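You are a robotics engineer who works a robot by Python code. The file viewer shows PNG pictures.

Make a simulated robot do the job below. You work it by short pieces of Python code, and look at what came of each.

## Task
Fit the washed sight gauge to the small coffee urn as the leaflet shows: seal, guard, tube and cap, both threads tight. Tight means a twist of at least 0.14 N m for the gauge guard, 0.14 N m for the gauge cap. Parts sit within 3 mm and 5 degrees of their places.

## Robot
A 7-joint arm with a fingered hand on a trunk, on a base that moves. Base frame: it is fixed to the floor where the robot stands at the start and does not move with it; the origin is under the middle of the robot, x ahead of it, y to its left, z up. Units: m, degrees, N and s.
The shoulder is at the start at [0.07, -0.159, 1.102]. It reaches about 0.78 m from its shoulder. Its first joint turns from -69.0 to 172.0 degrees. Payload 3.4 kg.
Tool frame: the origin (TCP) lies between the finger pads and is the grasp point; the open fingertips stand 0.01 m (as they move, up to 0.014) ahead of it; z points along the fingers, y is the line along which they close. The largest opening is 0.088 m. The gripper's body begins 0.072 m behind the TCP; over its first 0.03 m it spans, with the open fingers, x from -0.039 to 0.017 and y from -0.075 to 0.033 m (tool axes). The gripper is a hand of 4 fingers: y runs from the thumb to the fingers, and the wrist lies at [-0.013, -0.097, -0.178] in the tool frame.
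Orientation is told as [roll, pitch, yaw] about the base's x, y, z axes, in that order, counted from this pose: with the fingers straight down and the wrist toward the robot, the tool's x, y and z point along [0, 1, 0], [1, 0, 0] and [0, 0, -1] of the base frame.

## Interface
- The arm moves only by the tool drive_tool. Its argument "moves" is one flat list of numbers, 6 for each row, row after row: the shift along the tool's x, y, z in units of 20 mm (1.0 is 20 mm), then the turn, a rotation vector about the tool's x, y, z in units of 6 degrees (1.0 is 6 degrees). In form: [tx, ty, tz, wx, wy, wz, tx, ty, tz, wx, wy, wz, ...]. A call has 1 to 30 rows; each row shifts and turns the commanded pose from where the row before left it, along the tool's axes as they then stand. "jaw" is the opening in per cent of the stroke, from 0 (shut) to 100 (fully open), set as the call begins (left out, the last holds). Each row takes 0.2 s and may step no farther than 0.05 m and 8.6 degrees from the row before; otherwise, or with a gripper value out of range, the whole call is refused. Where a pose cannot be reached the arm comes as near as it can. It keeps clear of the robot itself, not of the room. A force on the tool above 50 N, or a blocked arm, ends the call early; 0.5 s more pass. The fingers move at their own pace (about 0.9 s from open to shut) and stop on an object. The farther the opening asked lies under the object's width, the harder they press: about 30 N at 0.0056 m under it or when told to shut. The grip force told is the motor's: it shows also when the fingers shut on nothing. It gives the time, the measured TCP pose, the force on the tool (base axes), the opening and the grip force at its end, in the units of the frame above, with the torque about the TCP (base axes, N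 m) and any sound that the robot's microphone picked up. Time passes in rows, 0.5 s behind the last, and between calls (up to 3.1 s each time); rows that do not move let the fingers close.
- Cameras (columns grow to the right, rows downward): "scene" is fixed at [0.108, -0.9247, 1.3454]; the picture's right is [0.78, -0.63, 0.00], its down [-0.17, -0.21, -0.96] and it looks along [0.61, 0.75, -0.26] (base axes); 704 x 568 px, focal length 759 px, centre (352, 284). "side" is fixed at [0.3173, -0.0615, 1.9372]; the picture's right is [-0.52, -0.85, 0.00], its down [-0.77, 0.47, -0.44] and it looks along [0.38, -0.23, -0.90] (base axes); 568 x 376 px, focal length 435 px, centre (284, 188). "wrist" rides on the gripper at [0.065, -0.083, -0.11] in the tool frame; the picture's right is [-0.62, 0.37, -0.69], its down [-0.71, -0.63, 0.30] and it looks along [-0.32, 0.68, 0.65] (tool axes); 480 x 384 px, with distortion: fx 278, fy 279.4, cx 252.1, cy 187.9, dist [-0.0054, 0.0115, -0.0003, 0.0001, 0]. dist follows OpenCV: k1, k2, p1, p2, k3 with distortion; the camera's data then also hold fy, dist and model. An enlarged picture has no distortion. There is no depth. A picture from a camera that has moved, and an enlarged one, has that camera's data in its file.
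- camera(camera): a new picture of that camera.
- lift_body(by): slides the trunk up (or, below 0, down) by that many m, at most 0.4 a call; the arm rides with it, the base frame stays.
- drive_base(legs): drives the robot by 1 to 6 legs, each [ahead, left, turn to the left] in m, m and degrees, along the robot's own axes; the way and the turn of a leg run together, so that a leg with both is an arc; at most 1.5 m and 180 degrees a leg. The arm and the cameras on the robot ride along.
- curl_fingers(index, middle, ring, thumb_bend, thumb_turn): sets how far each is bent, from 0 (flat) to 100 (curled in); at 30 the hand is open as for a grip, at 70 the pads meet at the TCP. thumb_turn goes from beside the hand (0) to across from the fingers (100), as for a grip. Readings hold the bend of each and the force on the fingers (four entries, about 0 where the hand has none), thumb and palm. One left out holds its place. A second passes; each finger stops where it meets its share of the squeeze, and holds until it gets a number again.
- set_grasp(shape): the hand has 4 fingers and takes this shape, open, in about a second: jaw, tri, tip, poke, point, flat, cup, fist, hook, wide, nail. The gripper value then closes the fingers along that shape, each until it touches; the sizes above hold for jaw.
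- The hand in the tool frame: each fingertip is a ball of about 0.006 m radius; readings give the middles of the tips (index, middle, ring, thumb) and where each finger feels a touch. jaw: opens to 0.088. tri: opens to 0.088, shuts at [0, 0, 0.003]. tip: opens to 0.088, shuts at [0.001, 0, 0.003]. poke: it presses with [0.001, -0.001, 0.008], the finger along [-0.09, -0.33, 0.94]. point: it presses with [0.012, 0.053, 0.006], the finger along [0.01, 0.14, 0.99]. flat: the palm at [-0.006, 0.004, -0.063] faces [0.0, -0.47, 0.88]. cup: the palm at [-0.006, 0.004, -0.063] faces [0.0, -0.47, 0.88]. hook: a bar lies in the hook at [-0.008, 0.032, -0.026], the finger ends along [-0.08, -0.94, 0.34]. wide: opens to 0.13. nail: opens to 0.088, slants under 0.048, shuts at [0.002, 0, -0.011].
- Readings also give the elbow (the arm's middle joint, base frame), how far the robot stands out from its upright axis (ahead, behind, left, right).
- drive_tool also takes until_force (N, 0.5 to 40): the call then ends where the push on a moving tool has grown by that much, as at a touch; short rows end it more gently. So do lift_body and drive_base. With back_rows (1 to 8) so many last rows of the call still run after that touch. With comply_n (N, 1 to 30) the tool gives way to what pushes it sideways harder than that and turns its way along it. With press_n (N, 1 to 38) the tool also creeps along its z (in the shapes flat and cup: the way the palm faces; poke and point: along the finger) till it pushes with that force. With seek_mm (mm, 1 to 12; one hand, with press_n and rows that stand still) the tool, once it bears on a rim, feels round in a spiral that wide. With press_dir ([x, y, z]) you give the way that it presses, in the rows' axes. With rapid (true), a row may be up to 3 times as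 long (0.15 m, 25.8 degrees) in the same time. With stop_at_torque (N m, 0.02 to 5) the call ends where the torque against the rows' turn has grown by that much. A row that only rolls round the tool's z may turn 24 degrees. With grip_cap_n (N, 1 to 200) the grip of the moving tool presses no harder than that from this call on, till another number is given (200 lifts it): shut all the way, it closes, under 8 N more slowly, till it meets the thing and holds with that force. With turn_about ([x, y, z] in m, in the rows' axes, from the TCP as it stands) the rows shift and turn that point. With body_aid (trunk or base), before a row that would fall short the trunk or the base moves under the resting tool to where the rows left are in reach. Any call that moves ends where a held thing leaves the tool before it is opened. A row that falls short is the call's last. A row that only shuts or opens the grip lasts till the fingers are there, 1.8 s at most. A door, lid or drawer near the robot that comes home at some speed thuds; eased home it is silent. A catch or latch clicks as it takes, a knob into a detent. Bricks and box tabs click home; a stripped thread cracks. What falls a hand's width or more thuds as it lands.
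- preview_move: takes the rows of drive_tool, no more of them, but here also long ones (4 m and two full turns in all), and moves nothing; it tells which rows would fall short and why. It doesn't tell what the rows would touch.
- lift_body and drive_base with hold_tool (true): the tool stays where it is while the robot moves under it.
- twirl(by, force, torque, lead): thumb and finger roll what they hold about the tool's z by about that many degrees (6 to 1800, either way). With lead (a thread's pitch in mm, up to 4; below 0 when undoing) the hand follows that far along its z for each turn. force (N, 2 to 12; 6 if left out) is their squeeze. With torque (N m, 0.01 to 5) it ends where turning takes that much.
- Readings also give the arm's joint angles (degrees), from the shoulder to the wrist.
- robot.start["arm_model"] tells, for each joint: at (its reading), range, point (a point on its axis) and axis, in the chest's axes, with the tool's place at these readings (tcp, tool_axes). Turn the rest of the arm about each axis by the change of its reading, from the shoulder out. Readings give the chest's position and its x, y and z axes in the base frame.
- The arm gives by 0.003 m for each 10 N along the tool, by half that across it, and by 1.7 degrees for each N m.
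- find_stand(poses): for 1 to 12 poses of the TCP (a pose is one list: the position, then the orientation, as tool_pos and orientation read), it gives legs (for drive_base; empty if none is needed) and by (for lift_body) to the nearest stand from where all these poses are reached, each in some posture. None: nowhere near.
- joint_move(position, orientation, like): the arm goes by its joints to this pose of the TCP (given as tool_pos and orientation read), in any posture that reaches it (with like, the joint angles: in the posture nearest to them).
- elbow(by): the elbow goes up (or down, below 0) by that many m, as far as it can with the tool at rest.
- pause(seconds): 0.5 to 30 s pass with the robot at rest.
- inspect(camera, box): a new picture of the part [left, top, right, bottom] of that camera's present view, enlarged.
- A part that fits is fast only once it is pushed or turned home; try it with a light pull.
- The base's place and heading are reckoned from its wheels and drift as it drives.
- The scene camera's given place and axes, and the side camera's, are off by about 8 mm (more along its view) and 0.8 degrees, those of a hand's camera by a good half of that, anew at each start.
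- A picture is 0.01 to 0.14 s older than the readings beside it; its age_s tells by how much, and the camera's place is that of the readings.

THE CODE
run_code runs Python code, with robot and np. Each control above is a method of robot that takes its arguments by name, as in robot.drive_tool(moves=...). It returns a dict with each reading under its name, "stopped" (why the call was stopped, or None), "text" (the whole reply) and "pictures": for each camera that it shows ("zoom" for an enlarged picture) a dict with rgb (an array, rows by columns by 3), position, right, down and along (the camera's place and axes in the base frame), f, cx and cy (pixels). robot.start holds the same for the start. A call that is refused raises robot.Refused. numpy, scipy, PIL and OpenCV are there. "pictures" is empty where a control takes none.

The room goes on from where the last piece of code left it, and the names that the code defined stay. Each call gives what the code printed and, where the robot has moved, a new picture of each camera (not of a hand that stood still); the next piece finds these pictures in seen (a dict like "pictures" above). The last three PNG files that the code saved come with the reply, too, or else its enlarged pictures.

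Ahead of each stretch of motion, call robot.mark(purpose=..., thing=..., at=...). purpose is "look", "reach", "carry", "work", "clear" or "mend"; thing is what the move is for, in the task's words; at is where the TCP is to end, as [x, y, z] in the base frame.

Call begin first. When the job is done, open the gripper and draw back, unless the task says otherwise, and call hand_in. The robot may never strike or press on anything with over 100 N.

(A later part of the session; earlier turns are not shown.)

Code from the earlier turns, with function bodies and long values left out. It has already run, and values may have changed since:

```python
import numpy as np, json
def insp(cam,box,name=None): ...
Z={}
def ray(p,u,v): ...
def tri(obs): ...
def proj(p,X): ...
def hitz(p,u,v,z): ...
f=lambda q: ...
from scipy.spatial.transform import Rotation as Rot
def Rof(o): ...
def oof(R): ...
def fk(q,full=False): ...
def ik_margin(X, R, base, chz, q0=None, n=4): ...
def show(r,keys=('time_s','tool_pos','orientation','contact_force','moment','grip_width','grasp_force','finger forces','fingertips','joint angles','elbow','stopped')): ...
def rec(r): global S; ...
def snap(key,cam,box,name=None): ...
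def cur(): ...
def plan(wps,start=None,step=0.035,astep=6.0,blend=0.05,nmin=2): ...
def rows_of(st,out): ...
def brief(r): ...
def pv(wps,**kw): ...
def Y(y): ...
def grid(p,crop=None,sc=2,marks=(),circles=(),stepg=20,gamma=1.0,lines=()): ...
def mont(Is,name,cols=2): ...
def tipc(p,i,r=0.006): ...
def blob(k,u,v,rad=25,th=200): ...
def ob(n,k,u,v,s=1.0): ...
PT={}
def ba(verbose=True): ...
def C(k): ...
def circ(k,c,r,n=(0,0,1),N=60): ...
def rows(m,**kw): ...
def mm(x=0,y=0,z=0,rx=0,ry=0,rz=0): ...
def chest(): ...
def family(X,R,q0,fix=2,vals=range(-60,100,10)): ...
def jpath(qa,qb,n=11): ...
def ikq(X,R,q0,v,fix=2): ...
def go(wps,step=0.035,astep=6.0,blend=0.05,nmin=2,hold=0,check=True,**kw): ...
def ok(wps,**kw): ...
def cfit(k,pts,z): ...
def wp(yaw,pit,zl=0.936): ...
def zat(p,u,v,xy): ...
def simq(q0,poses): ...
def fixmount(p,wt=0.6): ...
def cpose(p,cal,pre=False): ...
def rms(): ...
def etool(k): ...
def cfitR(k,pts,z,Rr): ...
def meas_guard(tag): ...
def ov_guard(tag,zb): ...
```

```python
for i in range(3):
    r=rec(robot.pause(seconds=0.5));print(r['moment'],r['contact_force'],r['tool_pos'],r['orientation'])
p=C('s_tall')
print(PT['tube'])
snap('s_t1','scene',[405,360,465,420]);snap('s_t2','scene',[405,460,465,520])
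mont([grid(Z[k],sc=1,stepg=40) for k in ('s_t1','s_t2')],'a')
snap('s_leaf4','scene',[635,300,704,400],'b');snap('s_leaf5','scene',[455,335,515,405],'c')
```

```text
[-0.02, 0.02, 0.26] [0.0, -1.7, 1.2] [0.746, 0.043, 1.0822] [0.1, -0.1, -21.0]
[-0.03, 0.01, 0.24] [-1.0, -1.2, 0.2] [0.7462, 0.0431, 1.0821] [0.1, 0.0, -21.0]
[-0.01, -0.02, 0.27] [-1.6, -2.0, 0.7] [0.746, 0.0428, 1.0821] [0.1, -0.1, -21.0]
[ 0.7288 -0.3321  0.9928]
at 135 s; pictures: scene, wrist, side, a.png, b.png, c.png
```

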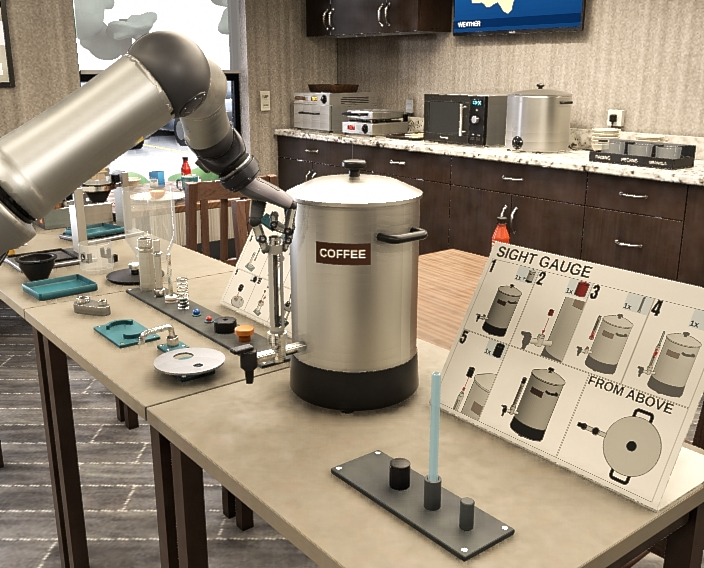

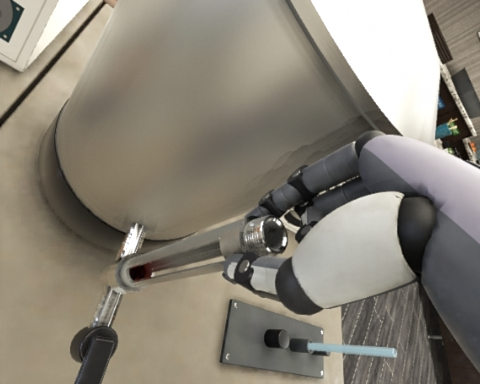

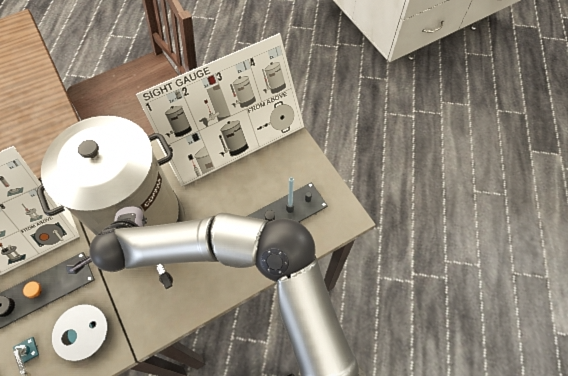

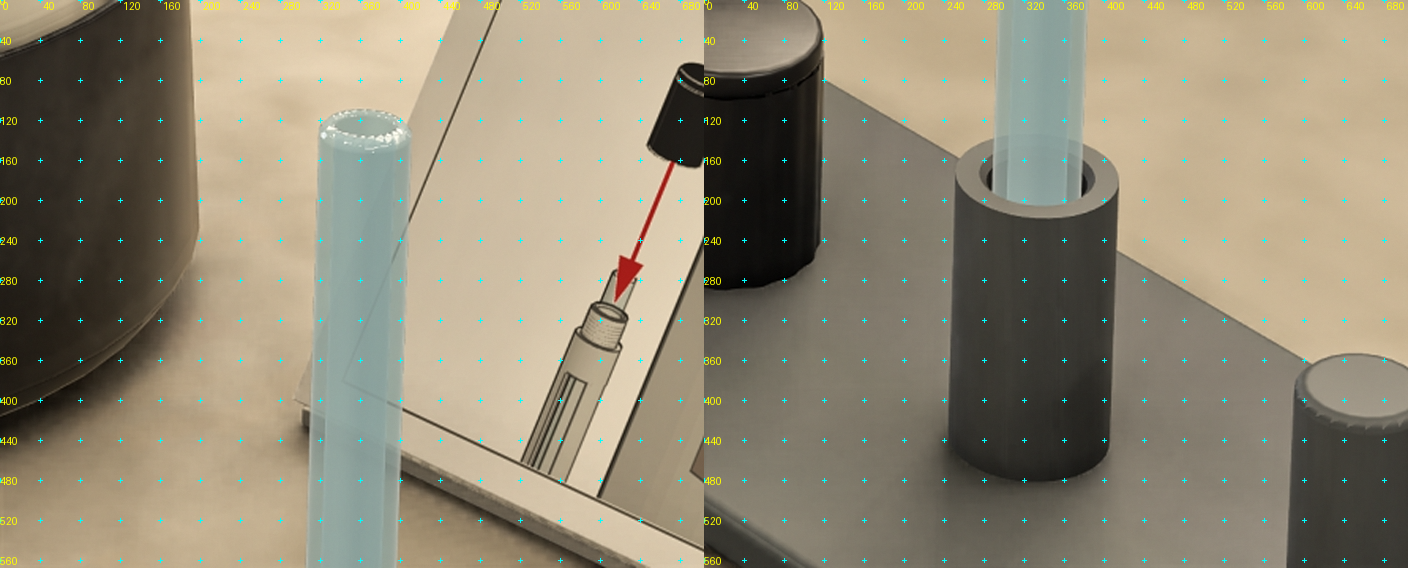

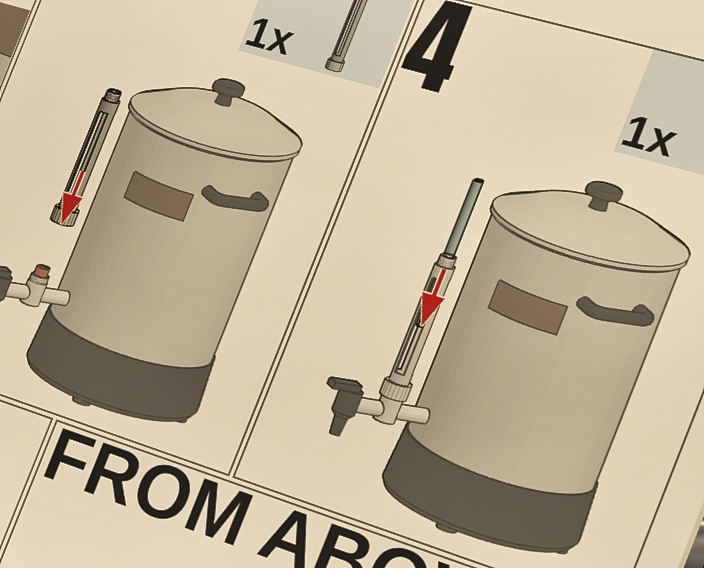

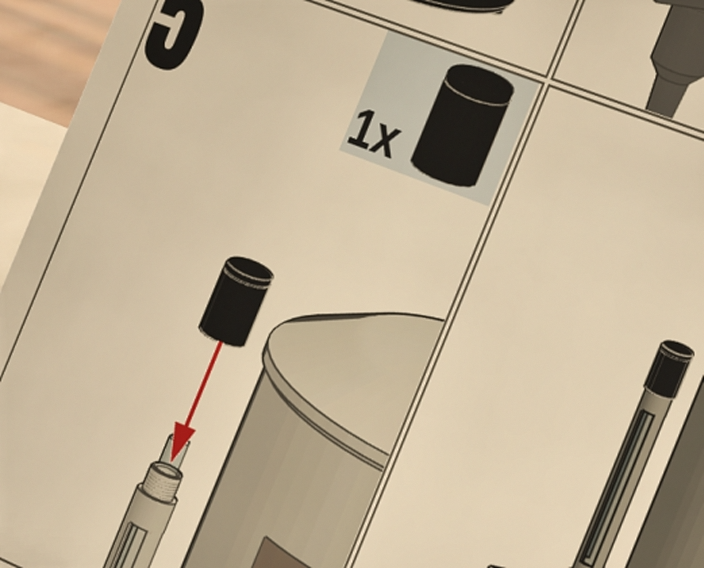

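```python
X,R=cur();TB=PT['tube']
robot.mark(purpose='clear',thing='gauge guard',at=[0.745,0.043,1.12])
rows([mm()],jaw=36)
X,R=cur()
robot.mark(purpose='reach',thing='tube',at=[float(TB[0]),float(TB[1]),0.99])
go([(X+[-0.001,0,0.05],Y(-20)),([0.715,-0.12,1.115],Y(-20)),([TB[0],TB[1],1.06],Y(-20)),([TB[0],TB[1],1.02],Y(-20))],blend=[0.015,0.06,0.02],step=0.033)
snap('w22','wrist',[170,205,270,285]);snap('s22','scene',[395,330,475,410])
grid(Z['w22'],sc=2,stepg=40,lines=[circ('w22',TB,.006)]).save('a.png')
grid(Z['s22'],sc=1.5,stepg=40,circles=[tipc(C('s22'),0),tipc(C('s22'),3)],lines=[circ('s22',TB,.006)]).save('b.png')
Xe,Re=etool('w22');print('tube in tool',Re.T@(TB-Xe)*1000)
```

```text
{'time_s': 136.6, 'stopped': None, 'tool_pos': [0.7455, 0.0431, 1.0824], 'orientation': [0.1, 0.0, -21.3], 'contact_force': [-0.8, 0.1, -0.1], 'moment': [-0.03, 0.0, 0.0], 'grip_width': 0.0304, 'grasp_force': 0.0, 'finger forces': [0.0, 0.0, 0.0, 0.0, 0.1, 0.1], 'joint angles': [127.0, 12.4, 54.4, 88.9, 89.4, 67.0, -86.0]}
tips [-0.0002, 0.0222, 0.0044] [0.0, -0.0222, 0.0028]
  >> mean force: [-0.3, -0.29, 0.01]
  >> joints allow a turn about the tool's z of: [80.0, -60.0]
{'time_s': 140.5, 'stopped': None, 'tool_pos': [0.7304, -0.3335, 1.0194], 'orientation': [0.1, 0.0, -19.9], 'contact_force': [-1.3, -1.0, 0.0], 'moment': [0.0, 0.01, 0.0], 'grip_width': 0.0303, 'grasp_force': 0.0, 'finger forces': [0.1, 0.0, 0.0, 0.0, 0.1, 0.0], 'joint angles': [135.4, 66.4, 33.0, 94.6, 76.6, 48.1, -128.2]}
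tips [-0.0002, 0.0222, 0.0044] [0.0, -0.0222, 0.0028]
  >> joints allow a turn about the tool's z of: [120.0, -20.0]
tube in tool [-0.2415 -1.7368 25.7493]
at 140 s; pictures: scene, wrist, side, a.png, b.png
```

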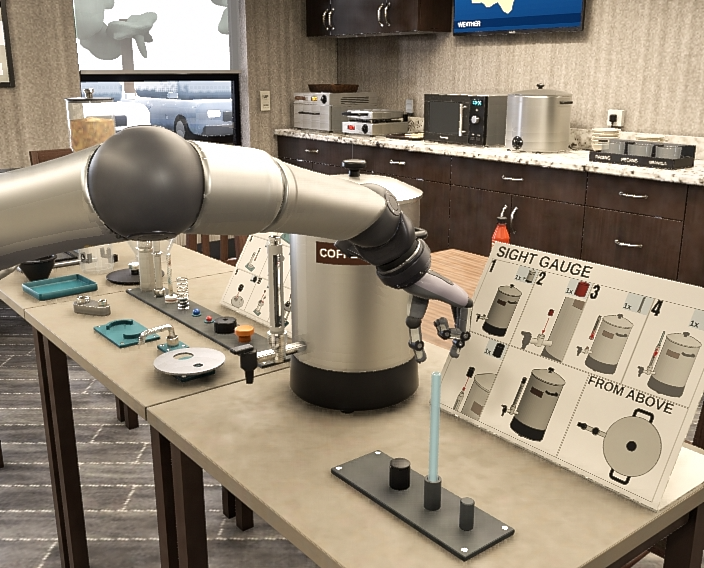

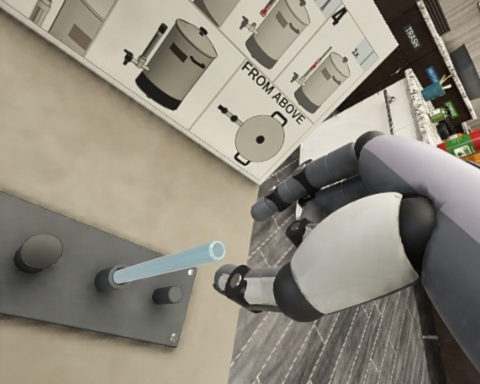

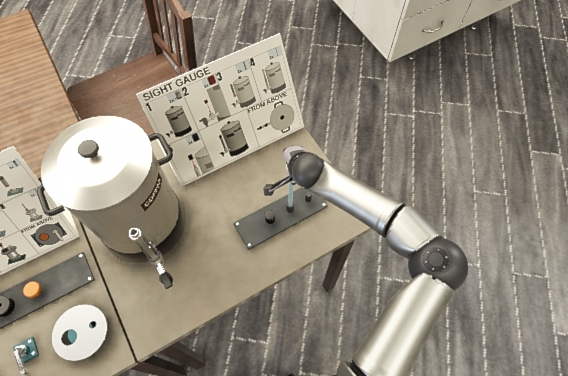

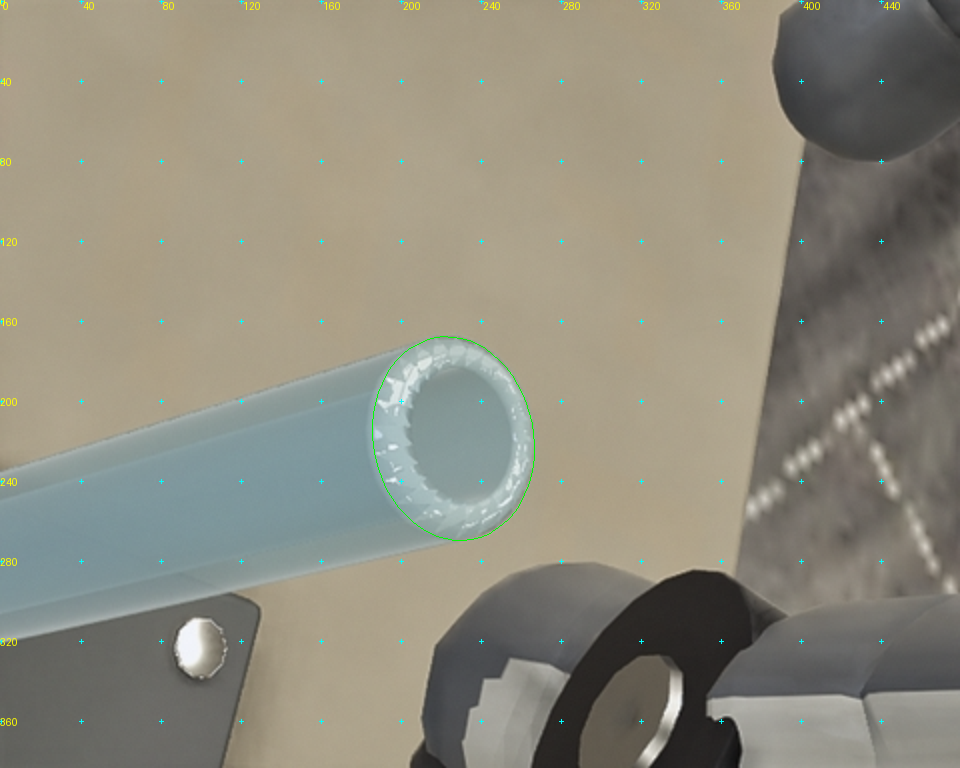

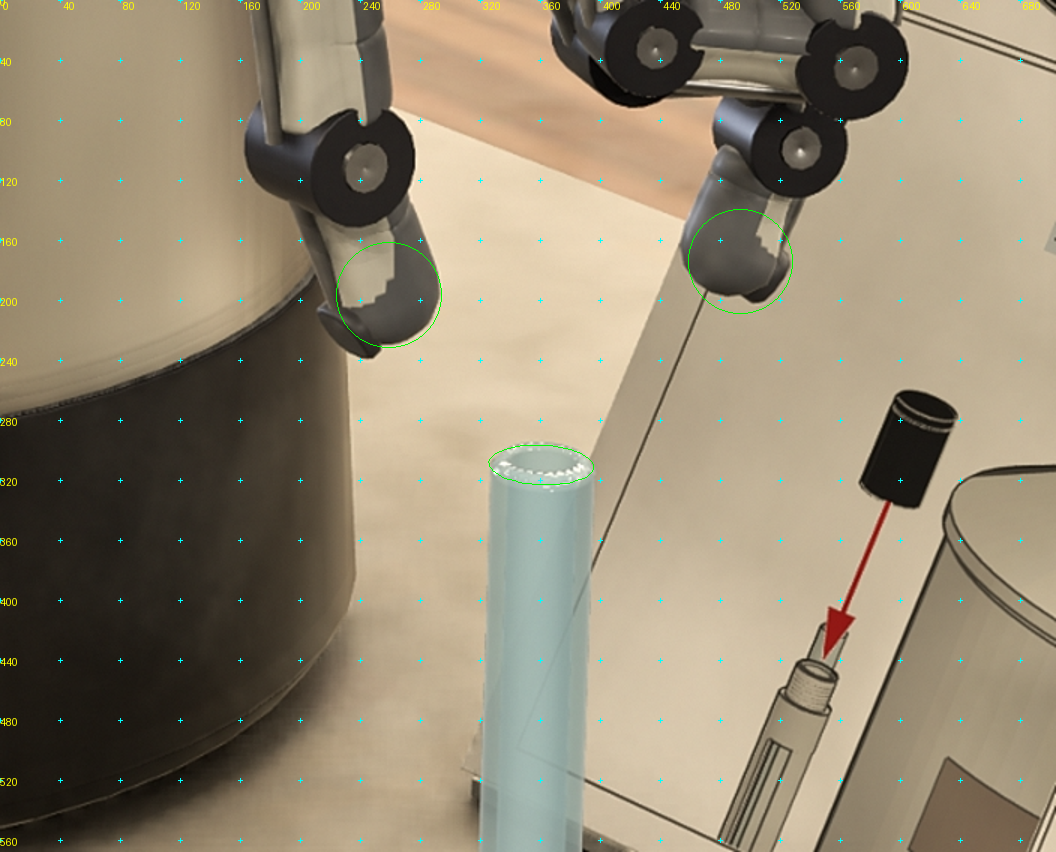

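```python
snap('d_gt','side',[105,210,185,270]);snap('s_gt','scene',[245,205,305,265])
robot.mark(purpose='reach',thing='tube',at=[float(TB[0]),float(TB[1]),0.9895])
X,R=cur();T=X+R@np.array([-0.4,-1.1,29.2])/1000
go([(T+[0,0,0.015],R),(T,R)],step=0.012,blend=0.007,jaw=28)
snap('w23','wrist',[205,190,305,270]);snap('s23','scene',[405,345,470,405])
Xe,Re=etool('w23');print('tube in tool',Re.T@(TB-Xe)*1000)
grid(Z['w23'],sc=1.5,stepg=40,lines=[circ('w23',TB,.006)]).save('a.png')
grid(Z['s23'],sc=1,stepg=40,circles=[tipc(C('s23'),0),tipc(C('s23'),3)],lines=[circ('s23',TB,.006)]).save('b.png')
GT=np.array([0.7450,0.0431,1.1005])
mont([grid(Z[k],sc=1,stepg=40,lines=[circ(k,GT,.009)]) for k in ('d_gt','s_gt')],'c')
```

```text
{'time_s': 141.9, 'stopped': None, 'tool_pos': [0.729, -0.3322, 0.9915], 'orientation': [0.1, 0.0, -19.9], 'contact_force': [0.1, -0.4, 0.3], 'moment': [-0.04, 0.0, 0.01], 'grip_width': 0.0237, 'grasp_force': 0.0, 'finger forces': [0.0, 0.0, 0.0, 0.0, 0.1, 0.0], 'joint angles': [131.9, 65.9, 31.9, 94.6, 73.5, 44.4, -124.7]}
tips [-0.0001, 0.0176, 0.0042] [0.0, -0.0182, 0.0035]
  >> joints allow a turn about the tool's z of: [120.0, -20.0]
tube in tool [-0.8639 -0.483  -1.9915]
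at 142 s; pictures: scene, wrist, side, a.png, b.png, c.png
```

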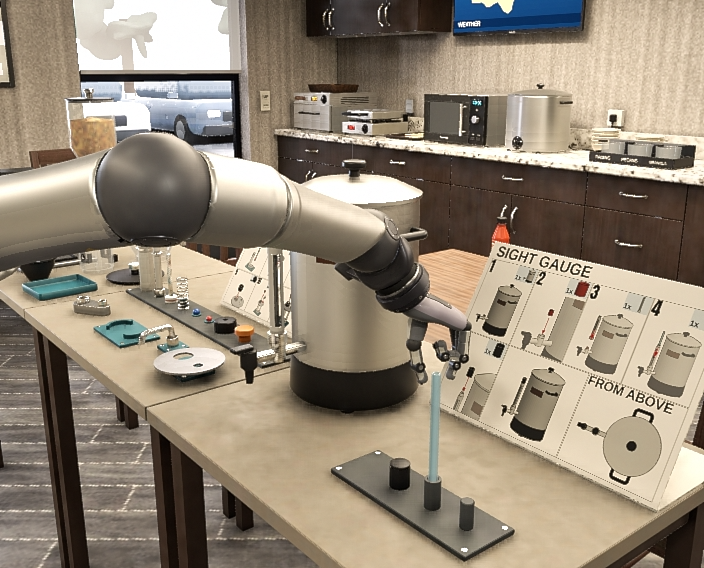

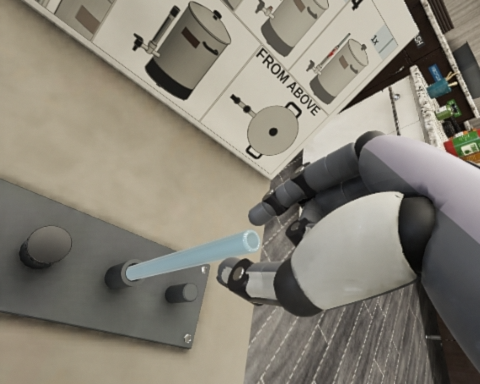

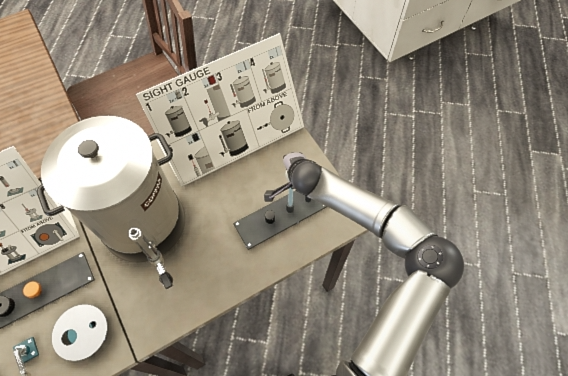

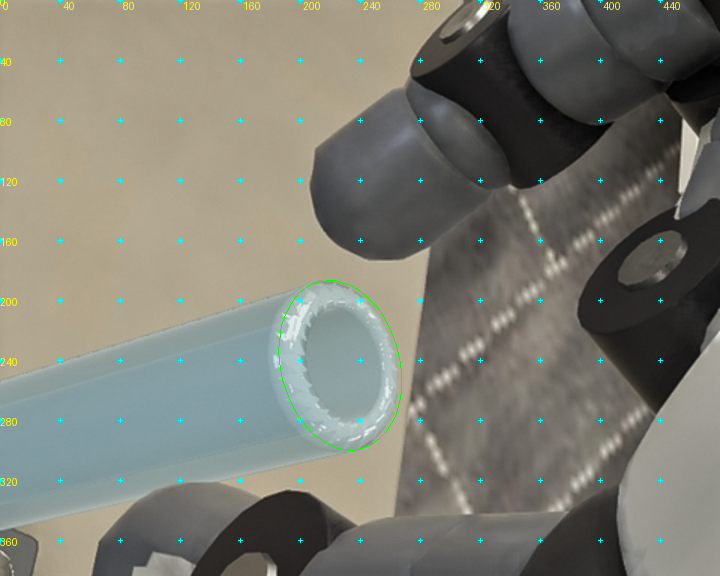

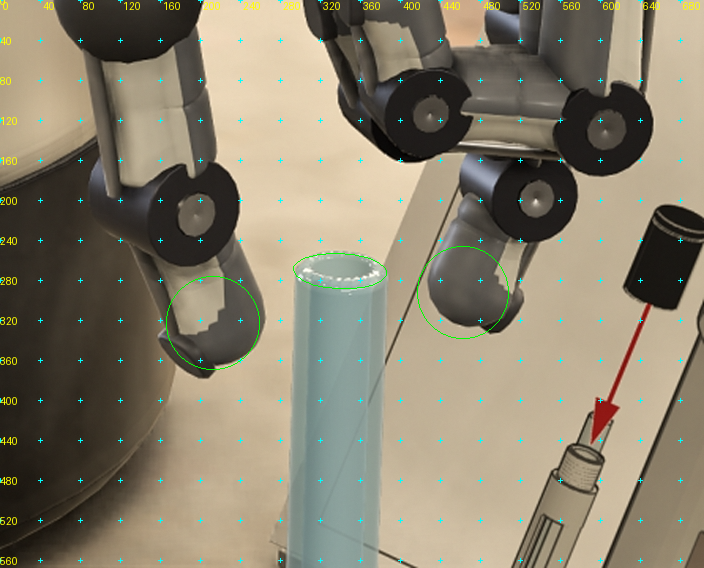

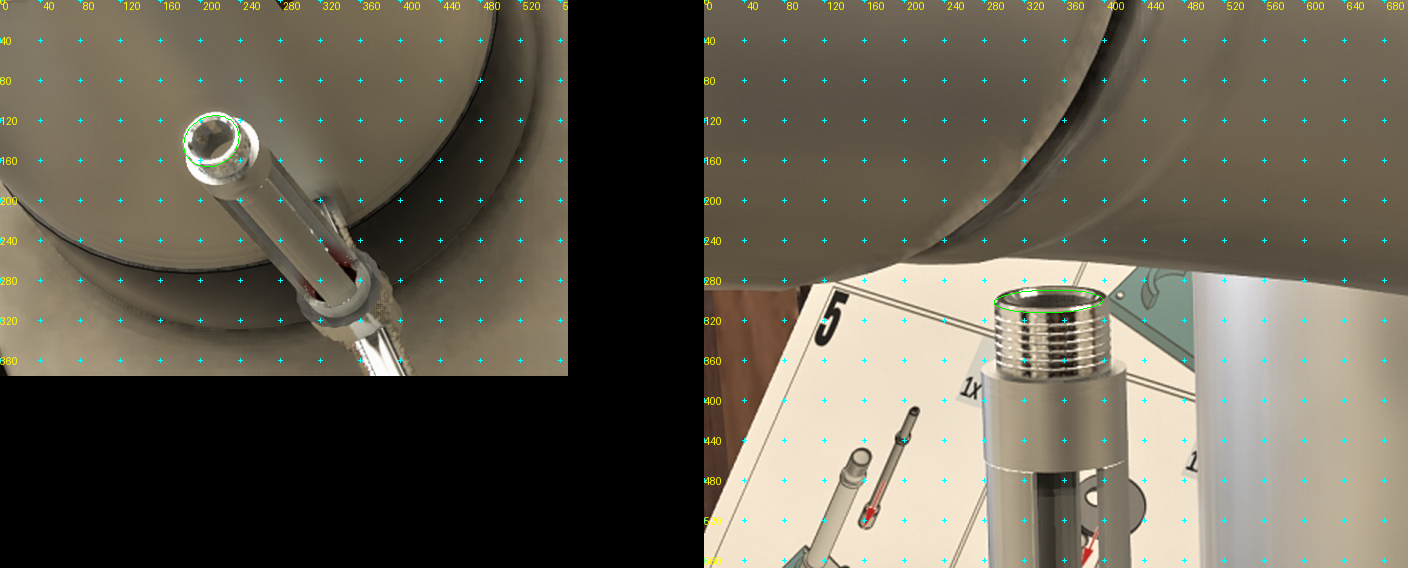

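```python
r=rows([mm(-0.7,0,1.4),mm(),mm(),mm()],jaw=0,grip_cap_n=6)
if r['finger forces'][0]<3: r=rows([mm(),mm()])
snap('w24','wrist',[205,190,305,270],'a')
if 0.006<r['grip_width']<0.014 and r['finger forces'][0]>3:
    X,R=cur()
    robot.mark(purpose='carry',thing='tube',at=[0.745,0.043,1.29])
    go([(X+[0,0,0.055],R)],step=0.012,until_force=5)
    snap('s25','scene',[370,310,510,530],'b');snap('s25b','scene',[405,420,465,490],'c')
```

```text
{'time_s': 143.3, 'stopped': None, 'tool_pos': [0.7288, -0.3319, 0.9901], 'orientation': [0.1, 0.0, -19.9], 'contact_force': [-0.5, 0.4, 0.8], 'moment': [0.0, 0.0, 0.0], 'grip_width': 0.0023, 'grasp_force': 5.8, 'finger forces': [7.2, 0.1, 0.0, 0.1, 7.2, 0.0], 'joint angles': [131.8, 66.0, 31.8, 94.6, 73.4, 44.2, -124.6]}
tips [0.0005, 0.008, 0.0035] [-0.0008, -0.0112, 0.0026]
  >> mean force: [0.0, 0.31, 0.44]
  >> touch: [[0.0011, 0.0055, 0.004], -, -, [-0.0006, -0.0065, 0.0029]]
  >> joints allow a turn about the tool's z of: [120.0, -20.0]
at 143 s; pictures: scene, wrist, side, a.png
```

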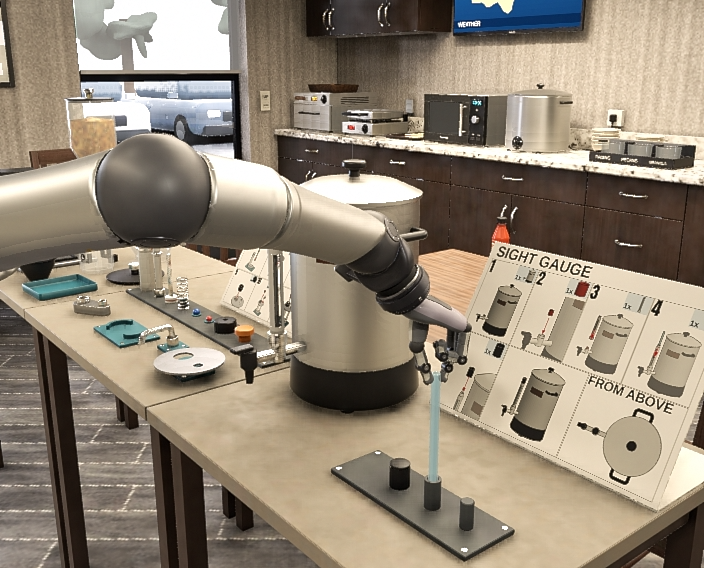

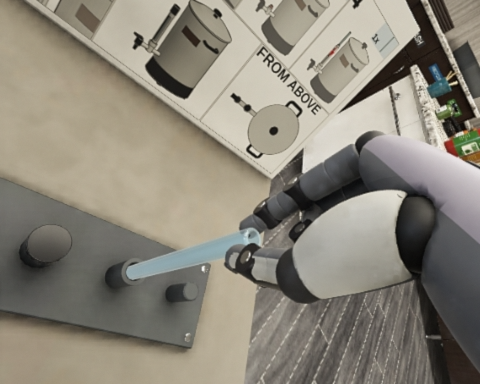

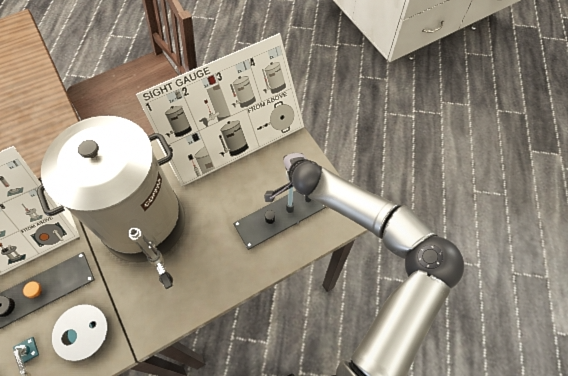

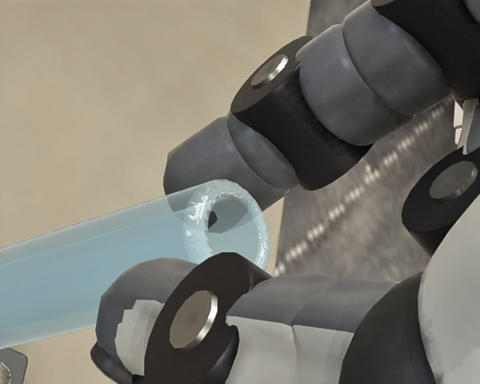

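```python
X,R=cur()
robot.mark(purpose='carry',thing='tube',at=[0.745,0.043,1.29])
w2=[([0.73,-0.32,1.12],Y(-19)),([0.735,-0.06,1.305],Y(-12)),([0.7458,0.043,1.297],Y(-10))]
print(ok([(X+[0,0,0.055],R)]+w2,blend=[.01,.05,.05],step=.028))
r=go([(X+[0,0,0.055],R)],step=0.012,until_force=5)
snap('s25','scene',[370,310,510,530],'b');snap('s25b','scene',[405,420,465,490],'c');snap('w25','wrist',[100,200,280,300],'a')
```

```text
(22, 'every row is in reach')
{'time_s': 146.1, 'stopped': None, 'tool_pos': [0.728, -0.3328, 1.0435], 'orientation': [0.1, 0.0, -19.9], 'contact_force': [0.4, -0.4, 0.1], 'moment': [0.03, 0.03, -0.01], 'grip_width': 0.0016, 'grasp_force': 5.6, 'finger forces': [7.1, 0.0, 0.1, 0.0, 7.2, 0.0], 'joint angles': [138.8, 66.5, 33.4, 94.6, 79.2, 51.2, -130.6]}
tips [0.0013, 0.0082, 0.0052] [-0.0008, -0.0112, 0.0026]
  >> touch: [[0.0009, 0.0055, 0.004], -, -, [0.0011, -0.0071, 0.0027]]
  >> joints allow a turn about the tool's z of: [120.0, -20.0]
at 146 s; pictures: scene, wrist, side, b.png, c.png, a.png
```

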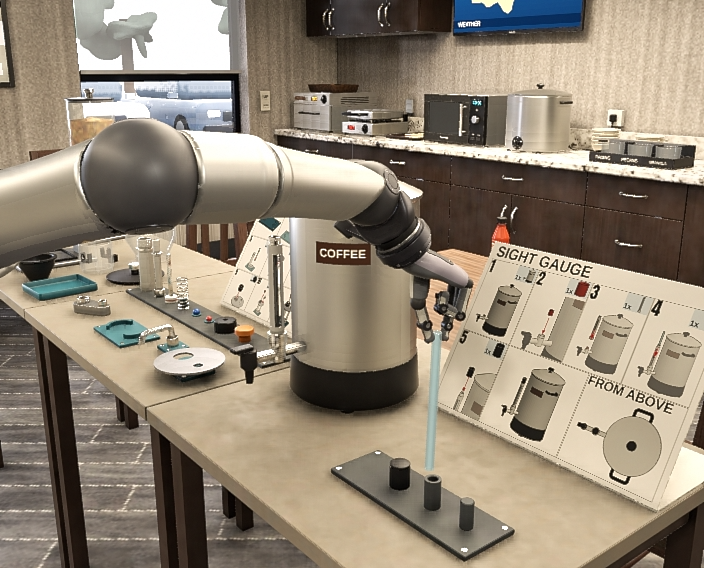

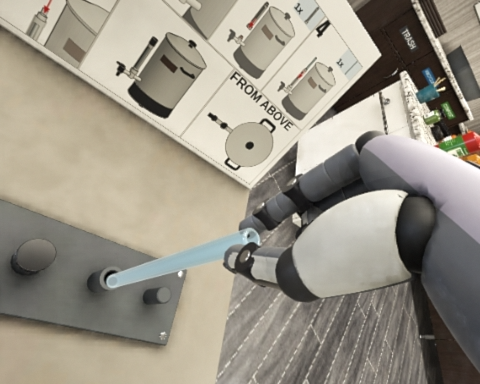

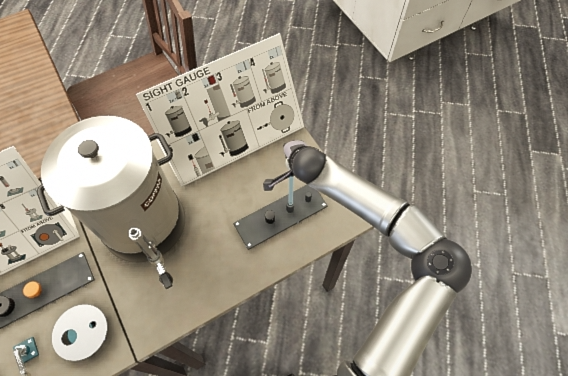

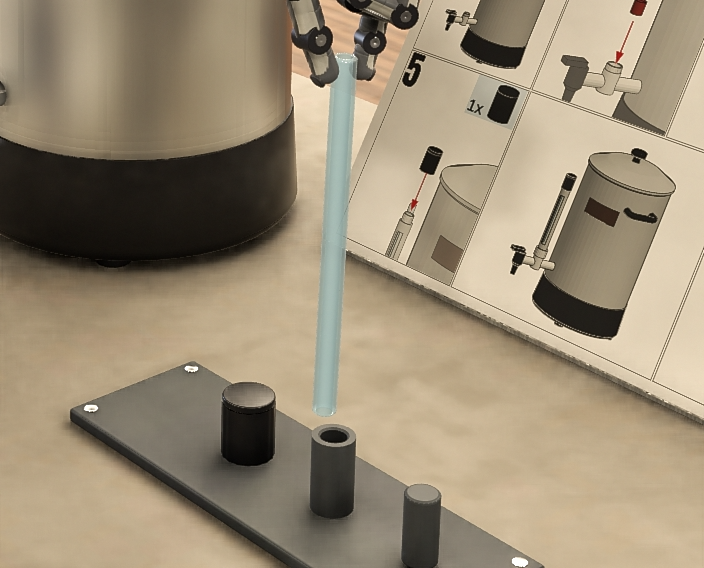

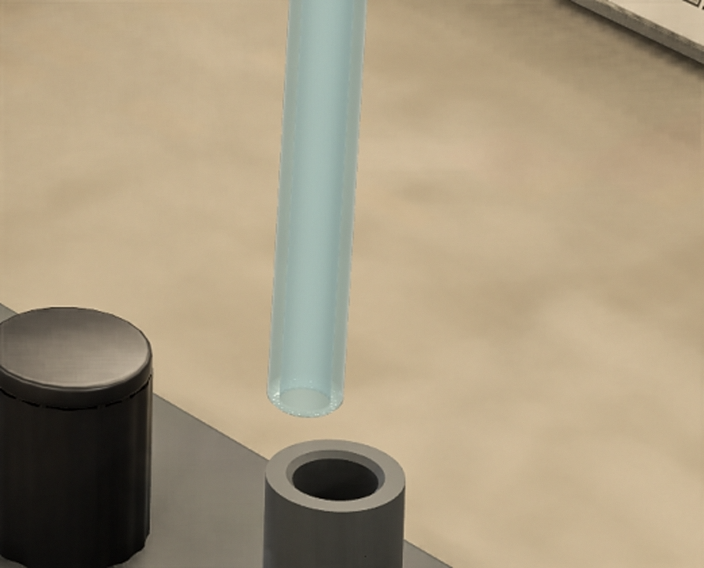

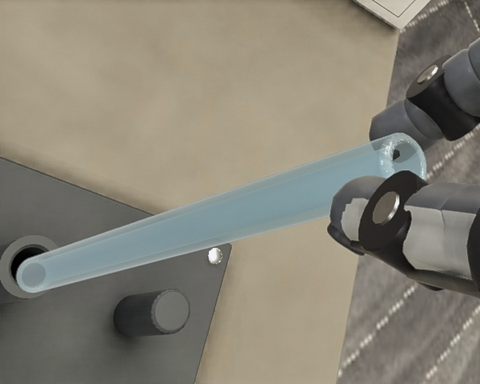

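```python
snap('w25a','wrist',[85,255,145,303]);snap('w25b','wrist',[215,210,285,266])
mont([grid(Z[k],sc=1.3,stepg=40) for k in ('w25a','w25b')],'a')
Xe,Re=etool('w25')
B,e=tri([(C('s25b'),305,398),(C('w25'),33,274)]);print(B,e,Re.T@(B-Xe)*1000)
Tp,e=tri([(C('s25'),345,58),(C('w25'),403,163)]);print(Tp,e,Re.T@(Tp-Xe)*1000,np.linalg.norm(Tp-B))
```

```text
[ 0.7234 -0.3294  0.8627] [np.float64(0.0005238935961806937), np.float64(0.0005238935961808607)] [  0.4679  -5.8571 180.7423]
[ 0.7284 -0.3318  1.0459] [np.float64(0.0004235353384277654), np.float64(0.0004235353384280511)] [ 0.2629 -0.2749 -2.4684] 0.18329581921468432
at 146 s; pictures: a.png
```

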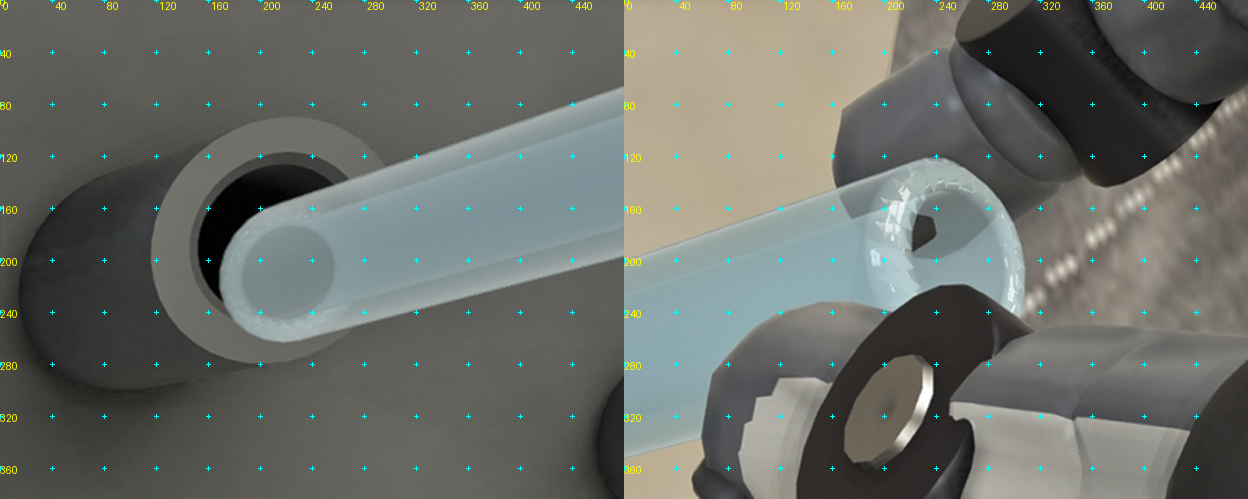

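```python
def upright(yaw,axis_tool):
    R=Y(yaw);a=R@np.array(axis_tool)/np.linalg.norm(axis_tool);d=np.array([0,0,-1.])
    v=np.cross(a,d);return Rot.from_rotvec(v/np.linalg.norm(v)*np.arcsin(np.linalg.norm(v))).as_matrix()@R
tb=np.array([0.0005,-0.0059,0.1807]);tt=np.array([0.0003,-0.0003,-0.0025])
Rt=upright(-10,tb-tt);T=GT+[0,0,0.014]-Rt@tb;print(T,oof(Rt))
robot.mark(purpose='carry',thing='tube',at=[float(v) for v in T])
go([([0.73,-0.31,1.13],Y(-19)),([0.738,-0.06,1.305],upright(-12,tb-tt)),(T,Rt)],blend=.06,step=.027,hold=1)
def meas_tube(tag):
    snap('w%sa'%tag,'wrist',[85,250,155,306]);snap('w%sb'%tag,'wrist',[215,210,285,266]);snap('s%sa'%tag,'scene',[245,200,305,260]);snap('s%sb'%tag,'scene',[235,70,315,150]);snap('d%sa'%tag,'side',[100,205,170,260])
    mont([grid(Z[k%tag],sc=1.3,stepg=40) for k in ('w%sa','w%sb')],'a');mont([grid(Z[k%tag],sc=1,stepg=40) for k in ('s%sa','s%sb')],'b');grid(Z['d%sa'%tag],sc=1,stepg=40).save('c.png')
meas_tube('26')
```

```text
[0.7453 0.0427 1.2953] [-0.0625 -1.7509 -9.999 ]
{'time_s': 150.7, 'stopped': None, 'tool_pos': [0.745, 0.0442, 1.2945], 'orientation': [0.0, -1.9, -10.3], 'contact_force': [-0.6, 0.6, -0.5], 'moment': [0.0, -0.02, 0.0], 'grip_width': 0.0, 'grasp_force': 5.9, 'finger forces': [7.1, 0.0, 0.0, 0.0, 7.1, 0.1], 'joint angles': [141.2, 10.8, 62.5, 66.9, 107.9, 77.8, -121.4]}
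tips [0.0006, 0.0078, 0.0041] [0.0007, -0.0111, 0.003]
  >> touch: [[0.0003, 0.005, 0.0045], -, -, [0.0012, -0.0064, 0.0027]]
  >> joints allow a turn about the tool's z of: [50.0, -40.0]
at 151 s; pictures: scene, wrist, side, a.png, b.png, c.png
```

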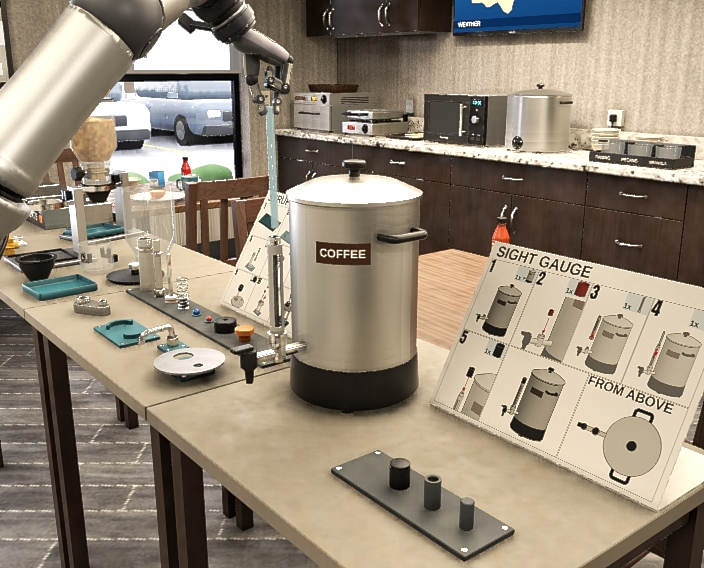

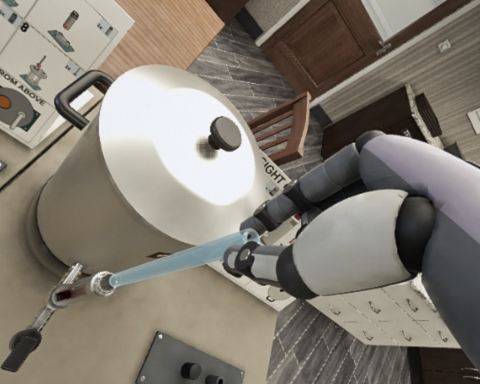

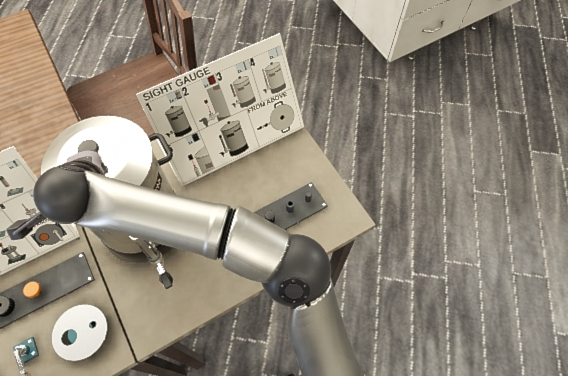

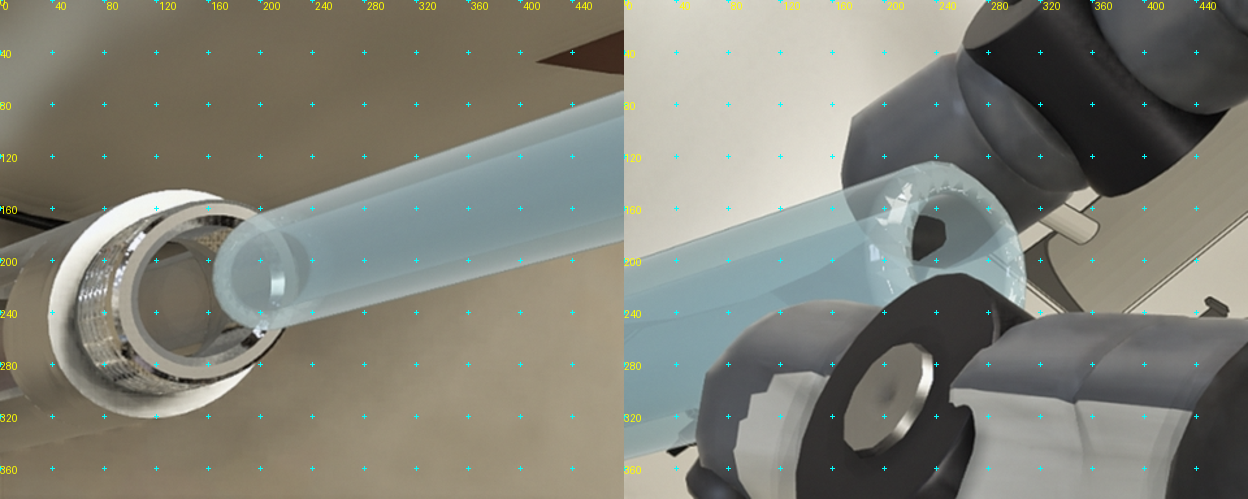

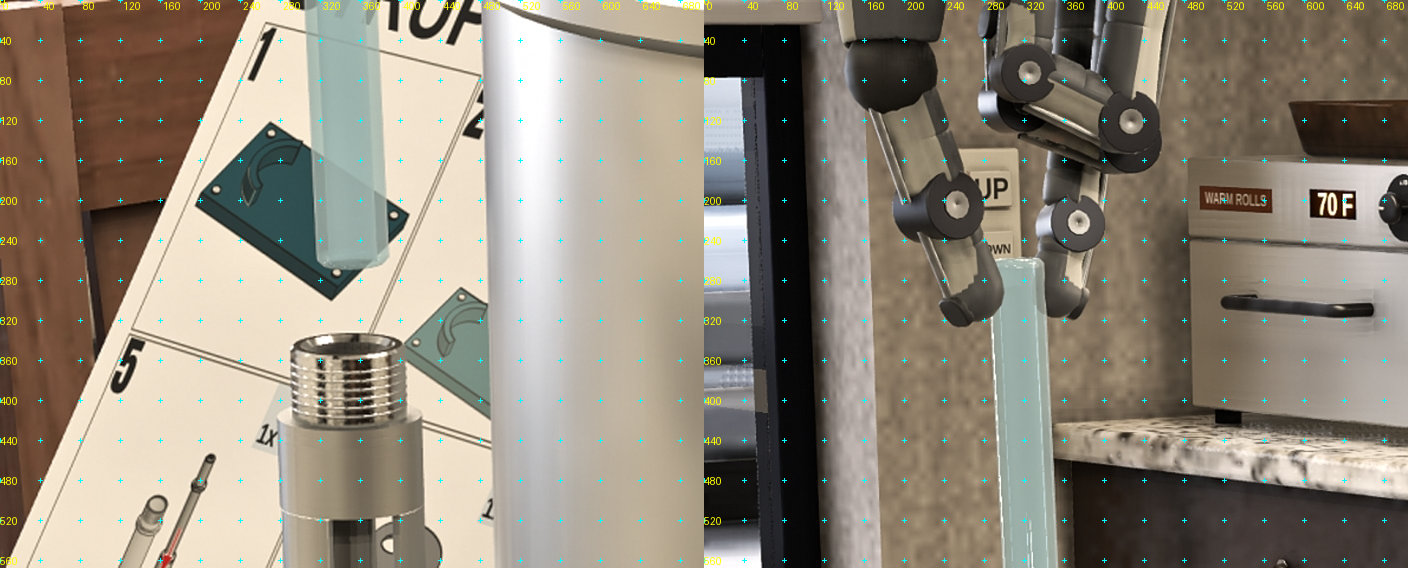

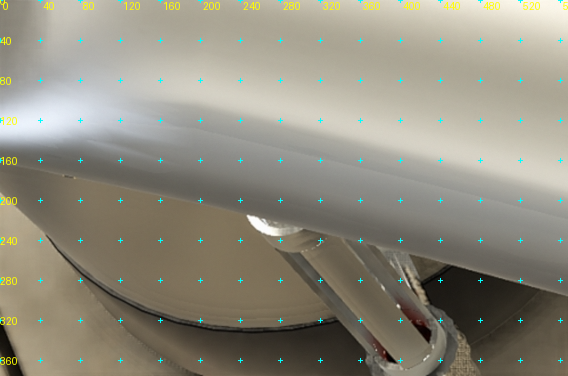

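```python
gc=cfit('w26a',[(93,222),(105,182),(135,158),(165,154),(105,264),(135,289),(160,290),(195,275)],1.1005);print(gc)
Gm,e=tri([(C('w26a'),*gc[2]),(C('s26a'),347,344)]);print('guard',Gm,e)
bc=cfitR('w26a',[(163,210),(172,183),(195,166),(172,236),(205,253)],1.1145,.006);print(bc)
Bm,e=tri([(C('w26a'),*bc[1]),(C('s26a'),352.5,260)]);print('bottom',Bm,e)
Tm,e=tri([(C('w26b'),250,200),(C('s26b'),314,262)]);print('top',Tm,e)
print((Bm-Gm)*1000,(Tm-Gm)*1000)
print(zat(C('s26a'),352.5,260,GT),zat(C('s26a'),347,344,GT))
```

```text
(array([0.7453, 0.0443, 1.1005]), np.float64(0.009165172449938103), array([162.1638, 219.6139]), np.float64(0.0003139112966744871))
guard [0.7457 0.0441 1.1008] [np.float64(0.0004900276552926052), np.float64(0.0004900276552926505)]
(array([0.746 , 0.0433, 1.1145]), array([210.3829, 206.4743]), np.float64(0.0001501624244971255))
bottom [0.7464 0.0431 1.115 ] [np.float64(0.0006421612528087187), np.float64(0.0006421612528085444)]
top [0.7443 0.0452 1.2986] [np.float64(0.0011607087489900166), np.float64(0.0011607087489901872)]
[ 0.7333 -1.03   14.196 ] [ -1.3987   1.1226 197.7915]
(np.float64(1.1153456101255723), np.float64(0.0018155185340231479)) (np.float64(1.101192777098883), np.float64(0.0004975725753762919))
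at 151 s; pictures: none, as the robot has not moved
```

```python
def tiltR(dx,dy,L): # rotation about the TCP that moves a point L below by dx,dy (mm)
    return Rot.from_rotvec([dy/L,-dx/L,0]).as_matrix()
X,R=cur()
R2=tiltR(-1.3,1.6,181)@R;X2=X+[0.0006,-0.00055,-0.011]
robot.mark(purpose='carry',thing='tube',at=[0.7455,0.0435,1.113])
go([(X2,R2)],step=0.005,astep=0.5)
meas_tube('27')
```

```text
{'time_s': 152.0, 'stopped': None, 'tool_pos': [0.7455, 0.0417, 1.285], 'orientation': [0.2, -1.5, -10.3], 'contact_force': [0.1, -0.1, -0.3], 'moment': [0.0, 0.04, -0.01], 'grip_width': 0.0, 'grasp_force': 6.6, 'finger forces': [7.1, 0.0, 0.0, 0.1, 6.9, 0.1], 'joint angles': [140.6, 11.6, 62.2, 68.6, 107.6, 76.8, -120.3]}
tips [0.0006, 0.0078, 0.0041] [0.0007, -0.0111, 0.003]
  >> touch: [[0.0009, 0.0049, 0.004], -, -, [-0.0004, -0.0071, 0.0033]]
  >> joints allow a turn about the tool's z of: [50.0, -40.0]
at 152 s; pictures: scene, wrist, side, a.png, b.png, c.png
```

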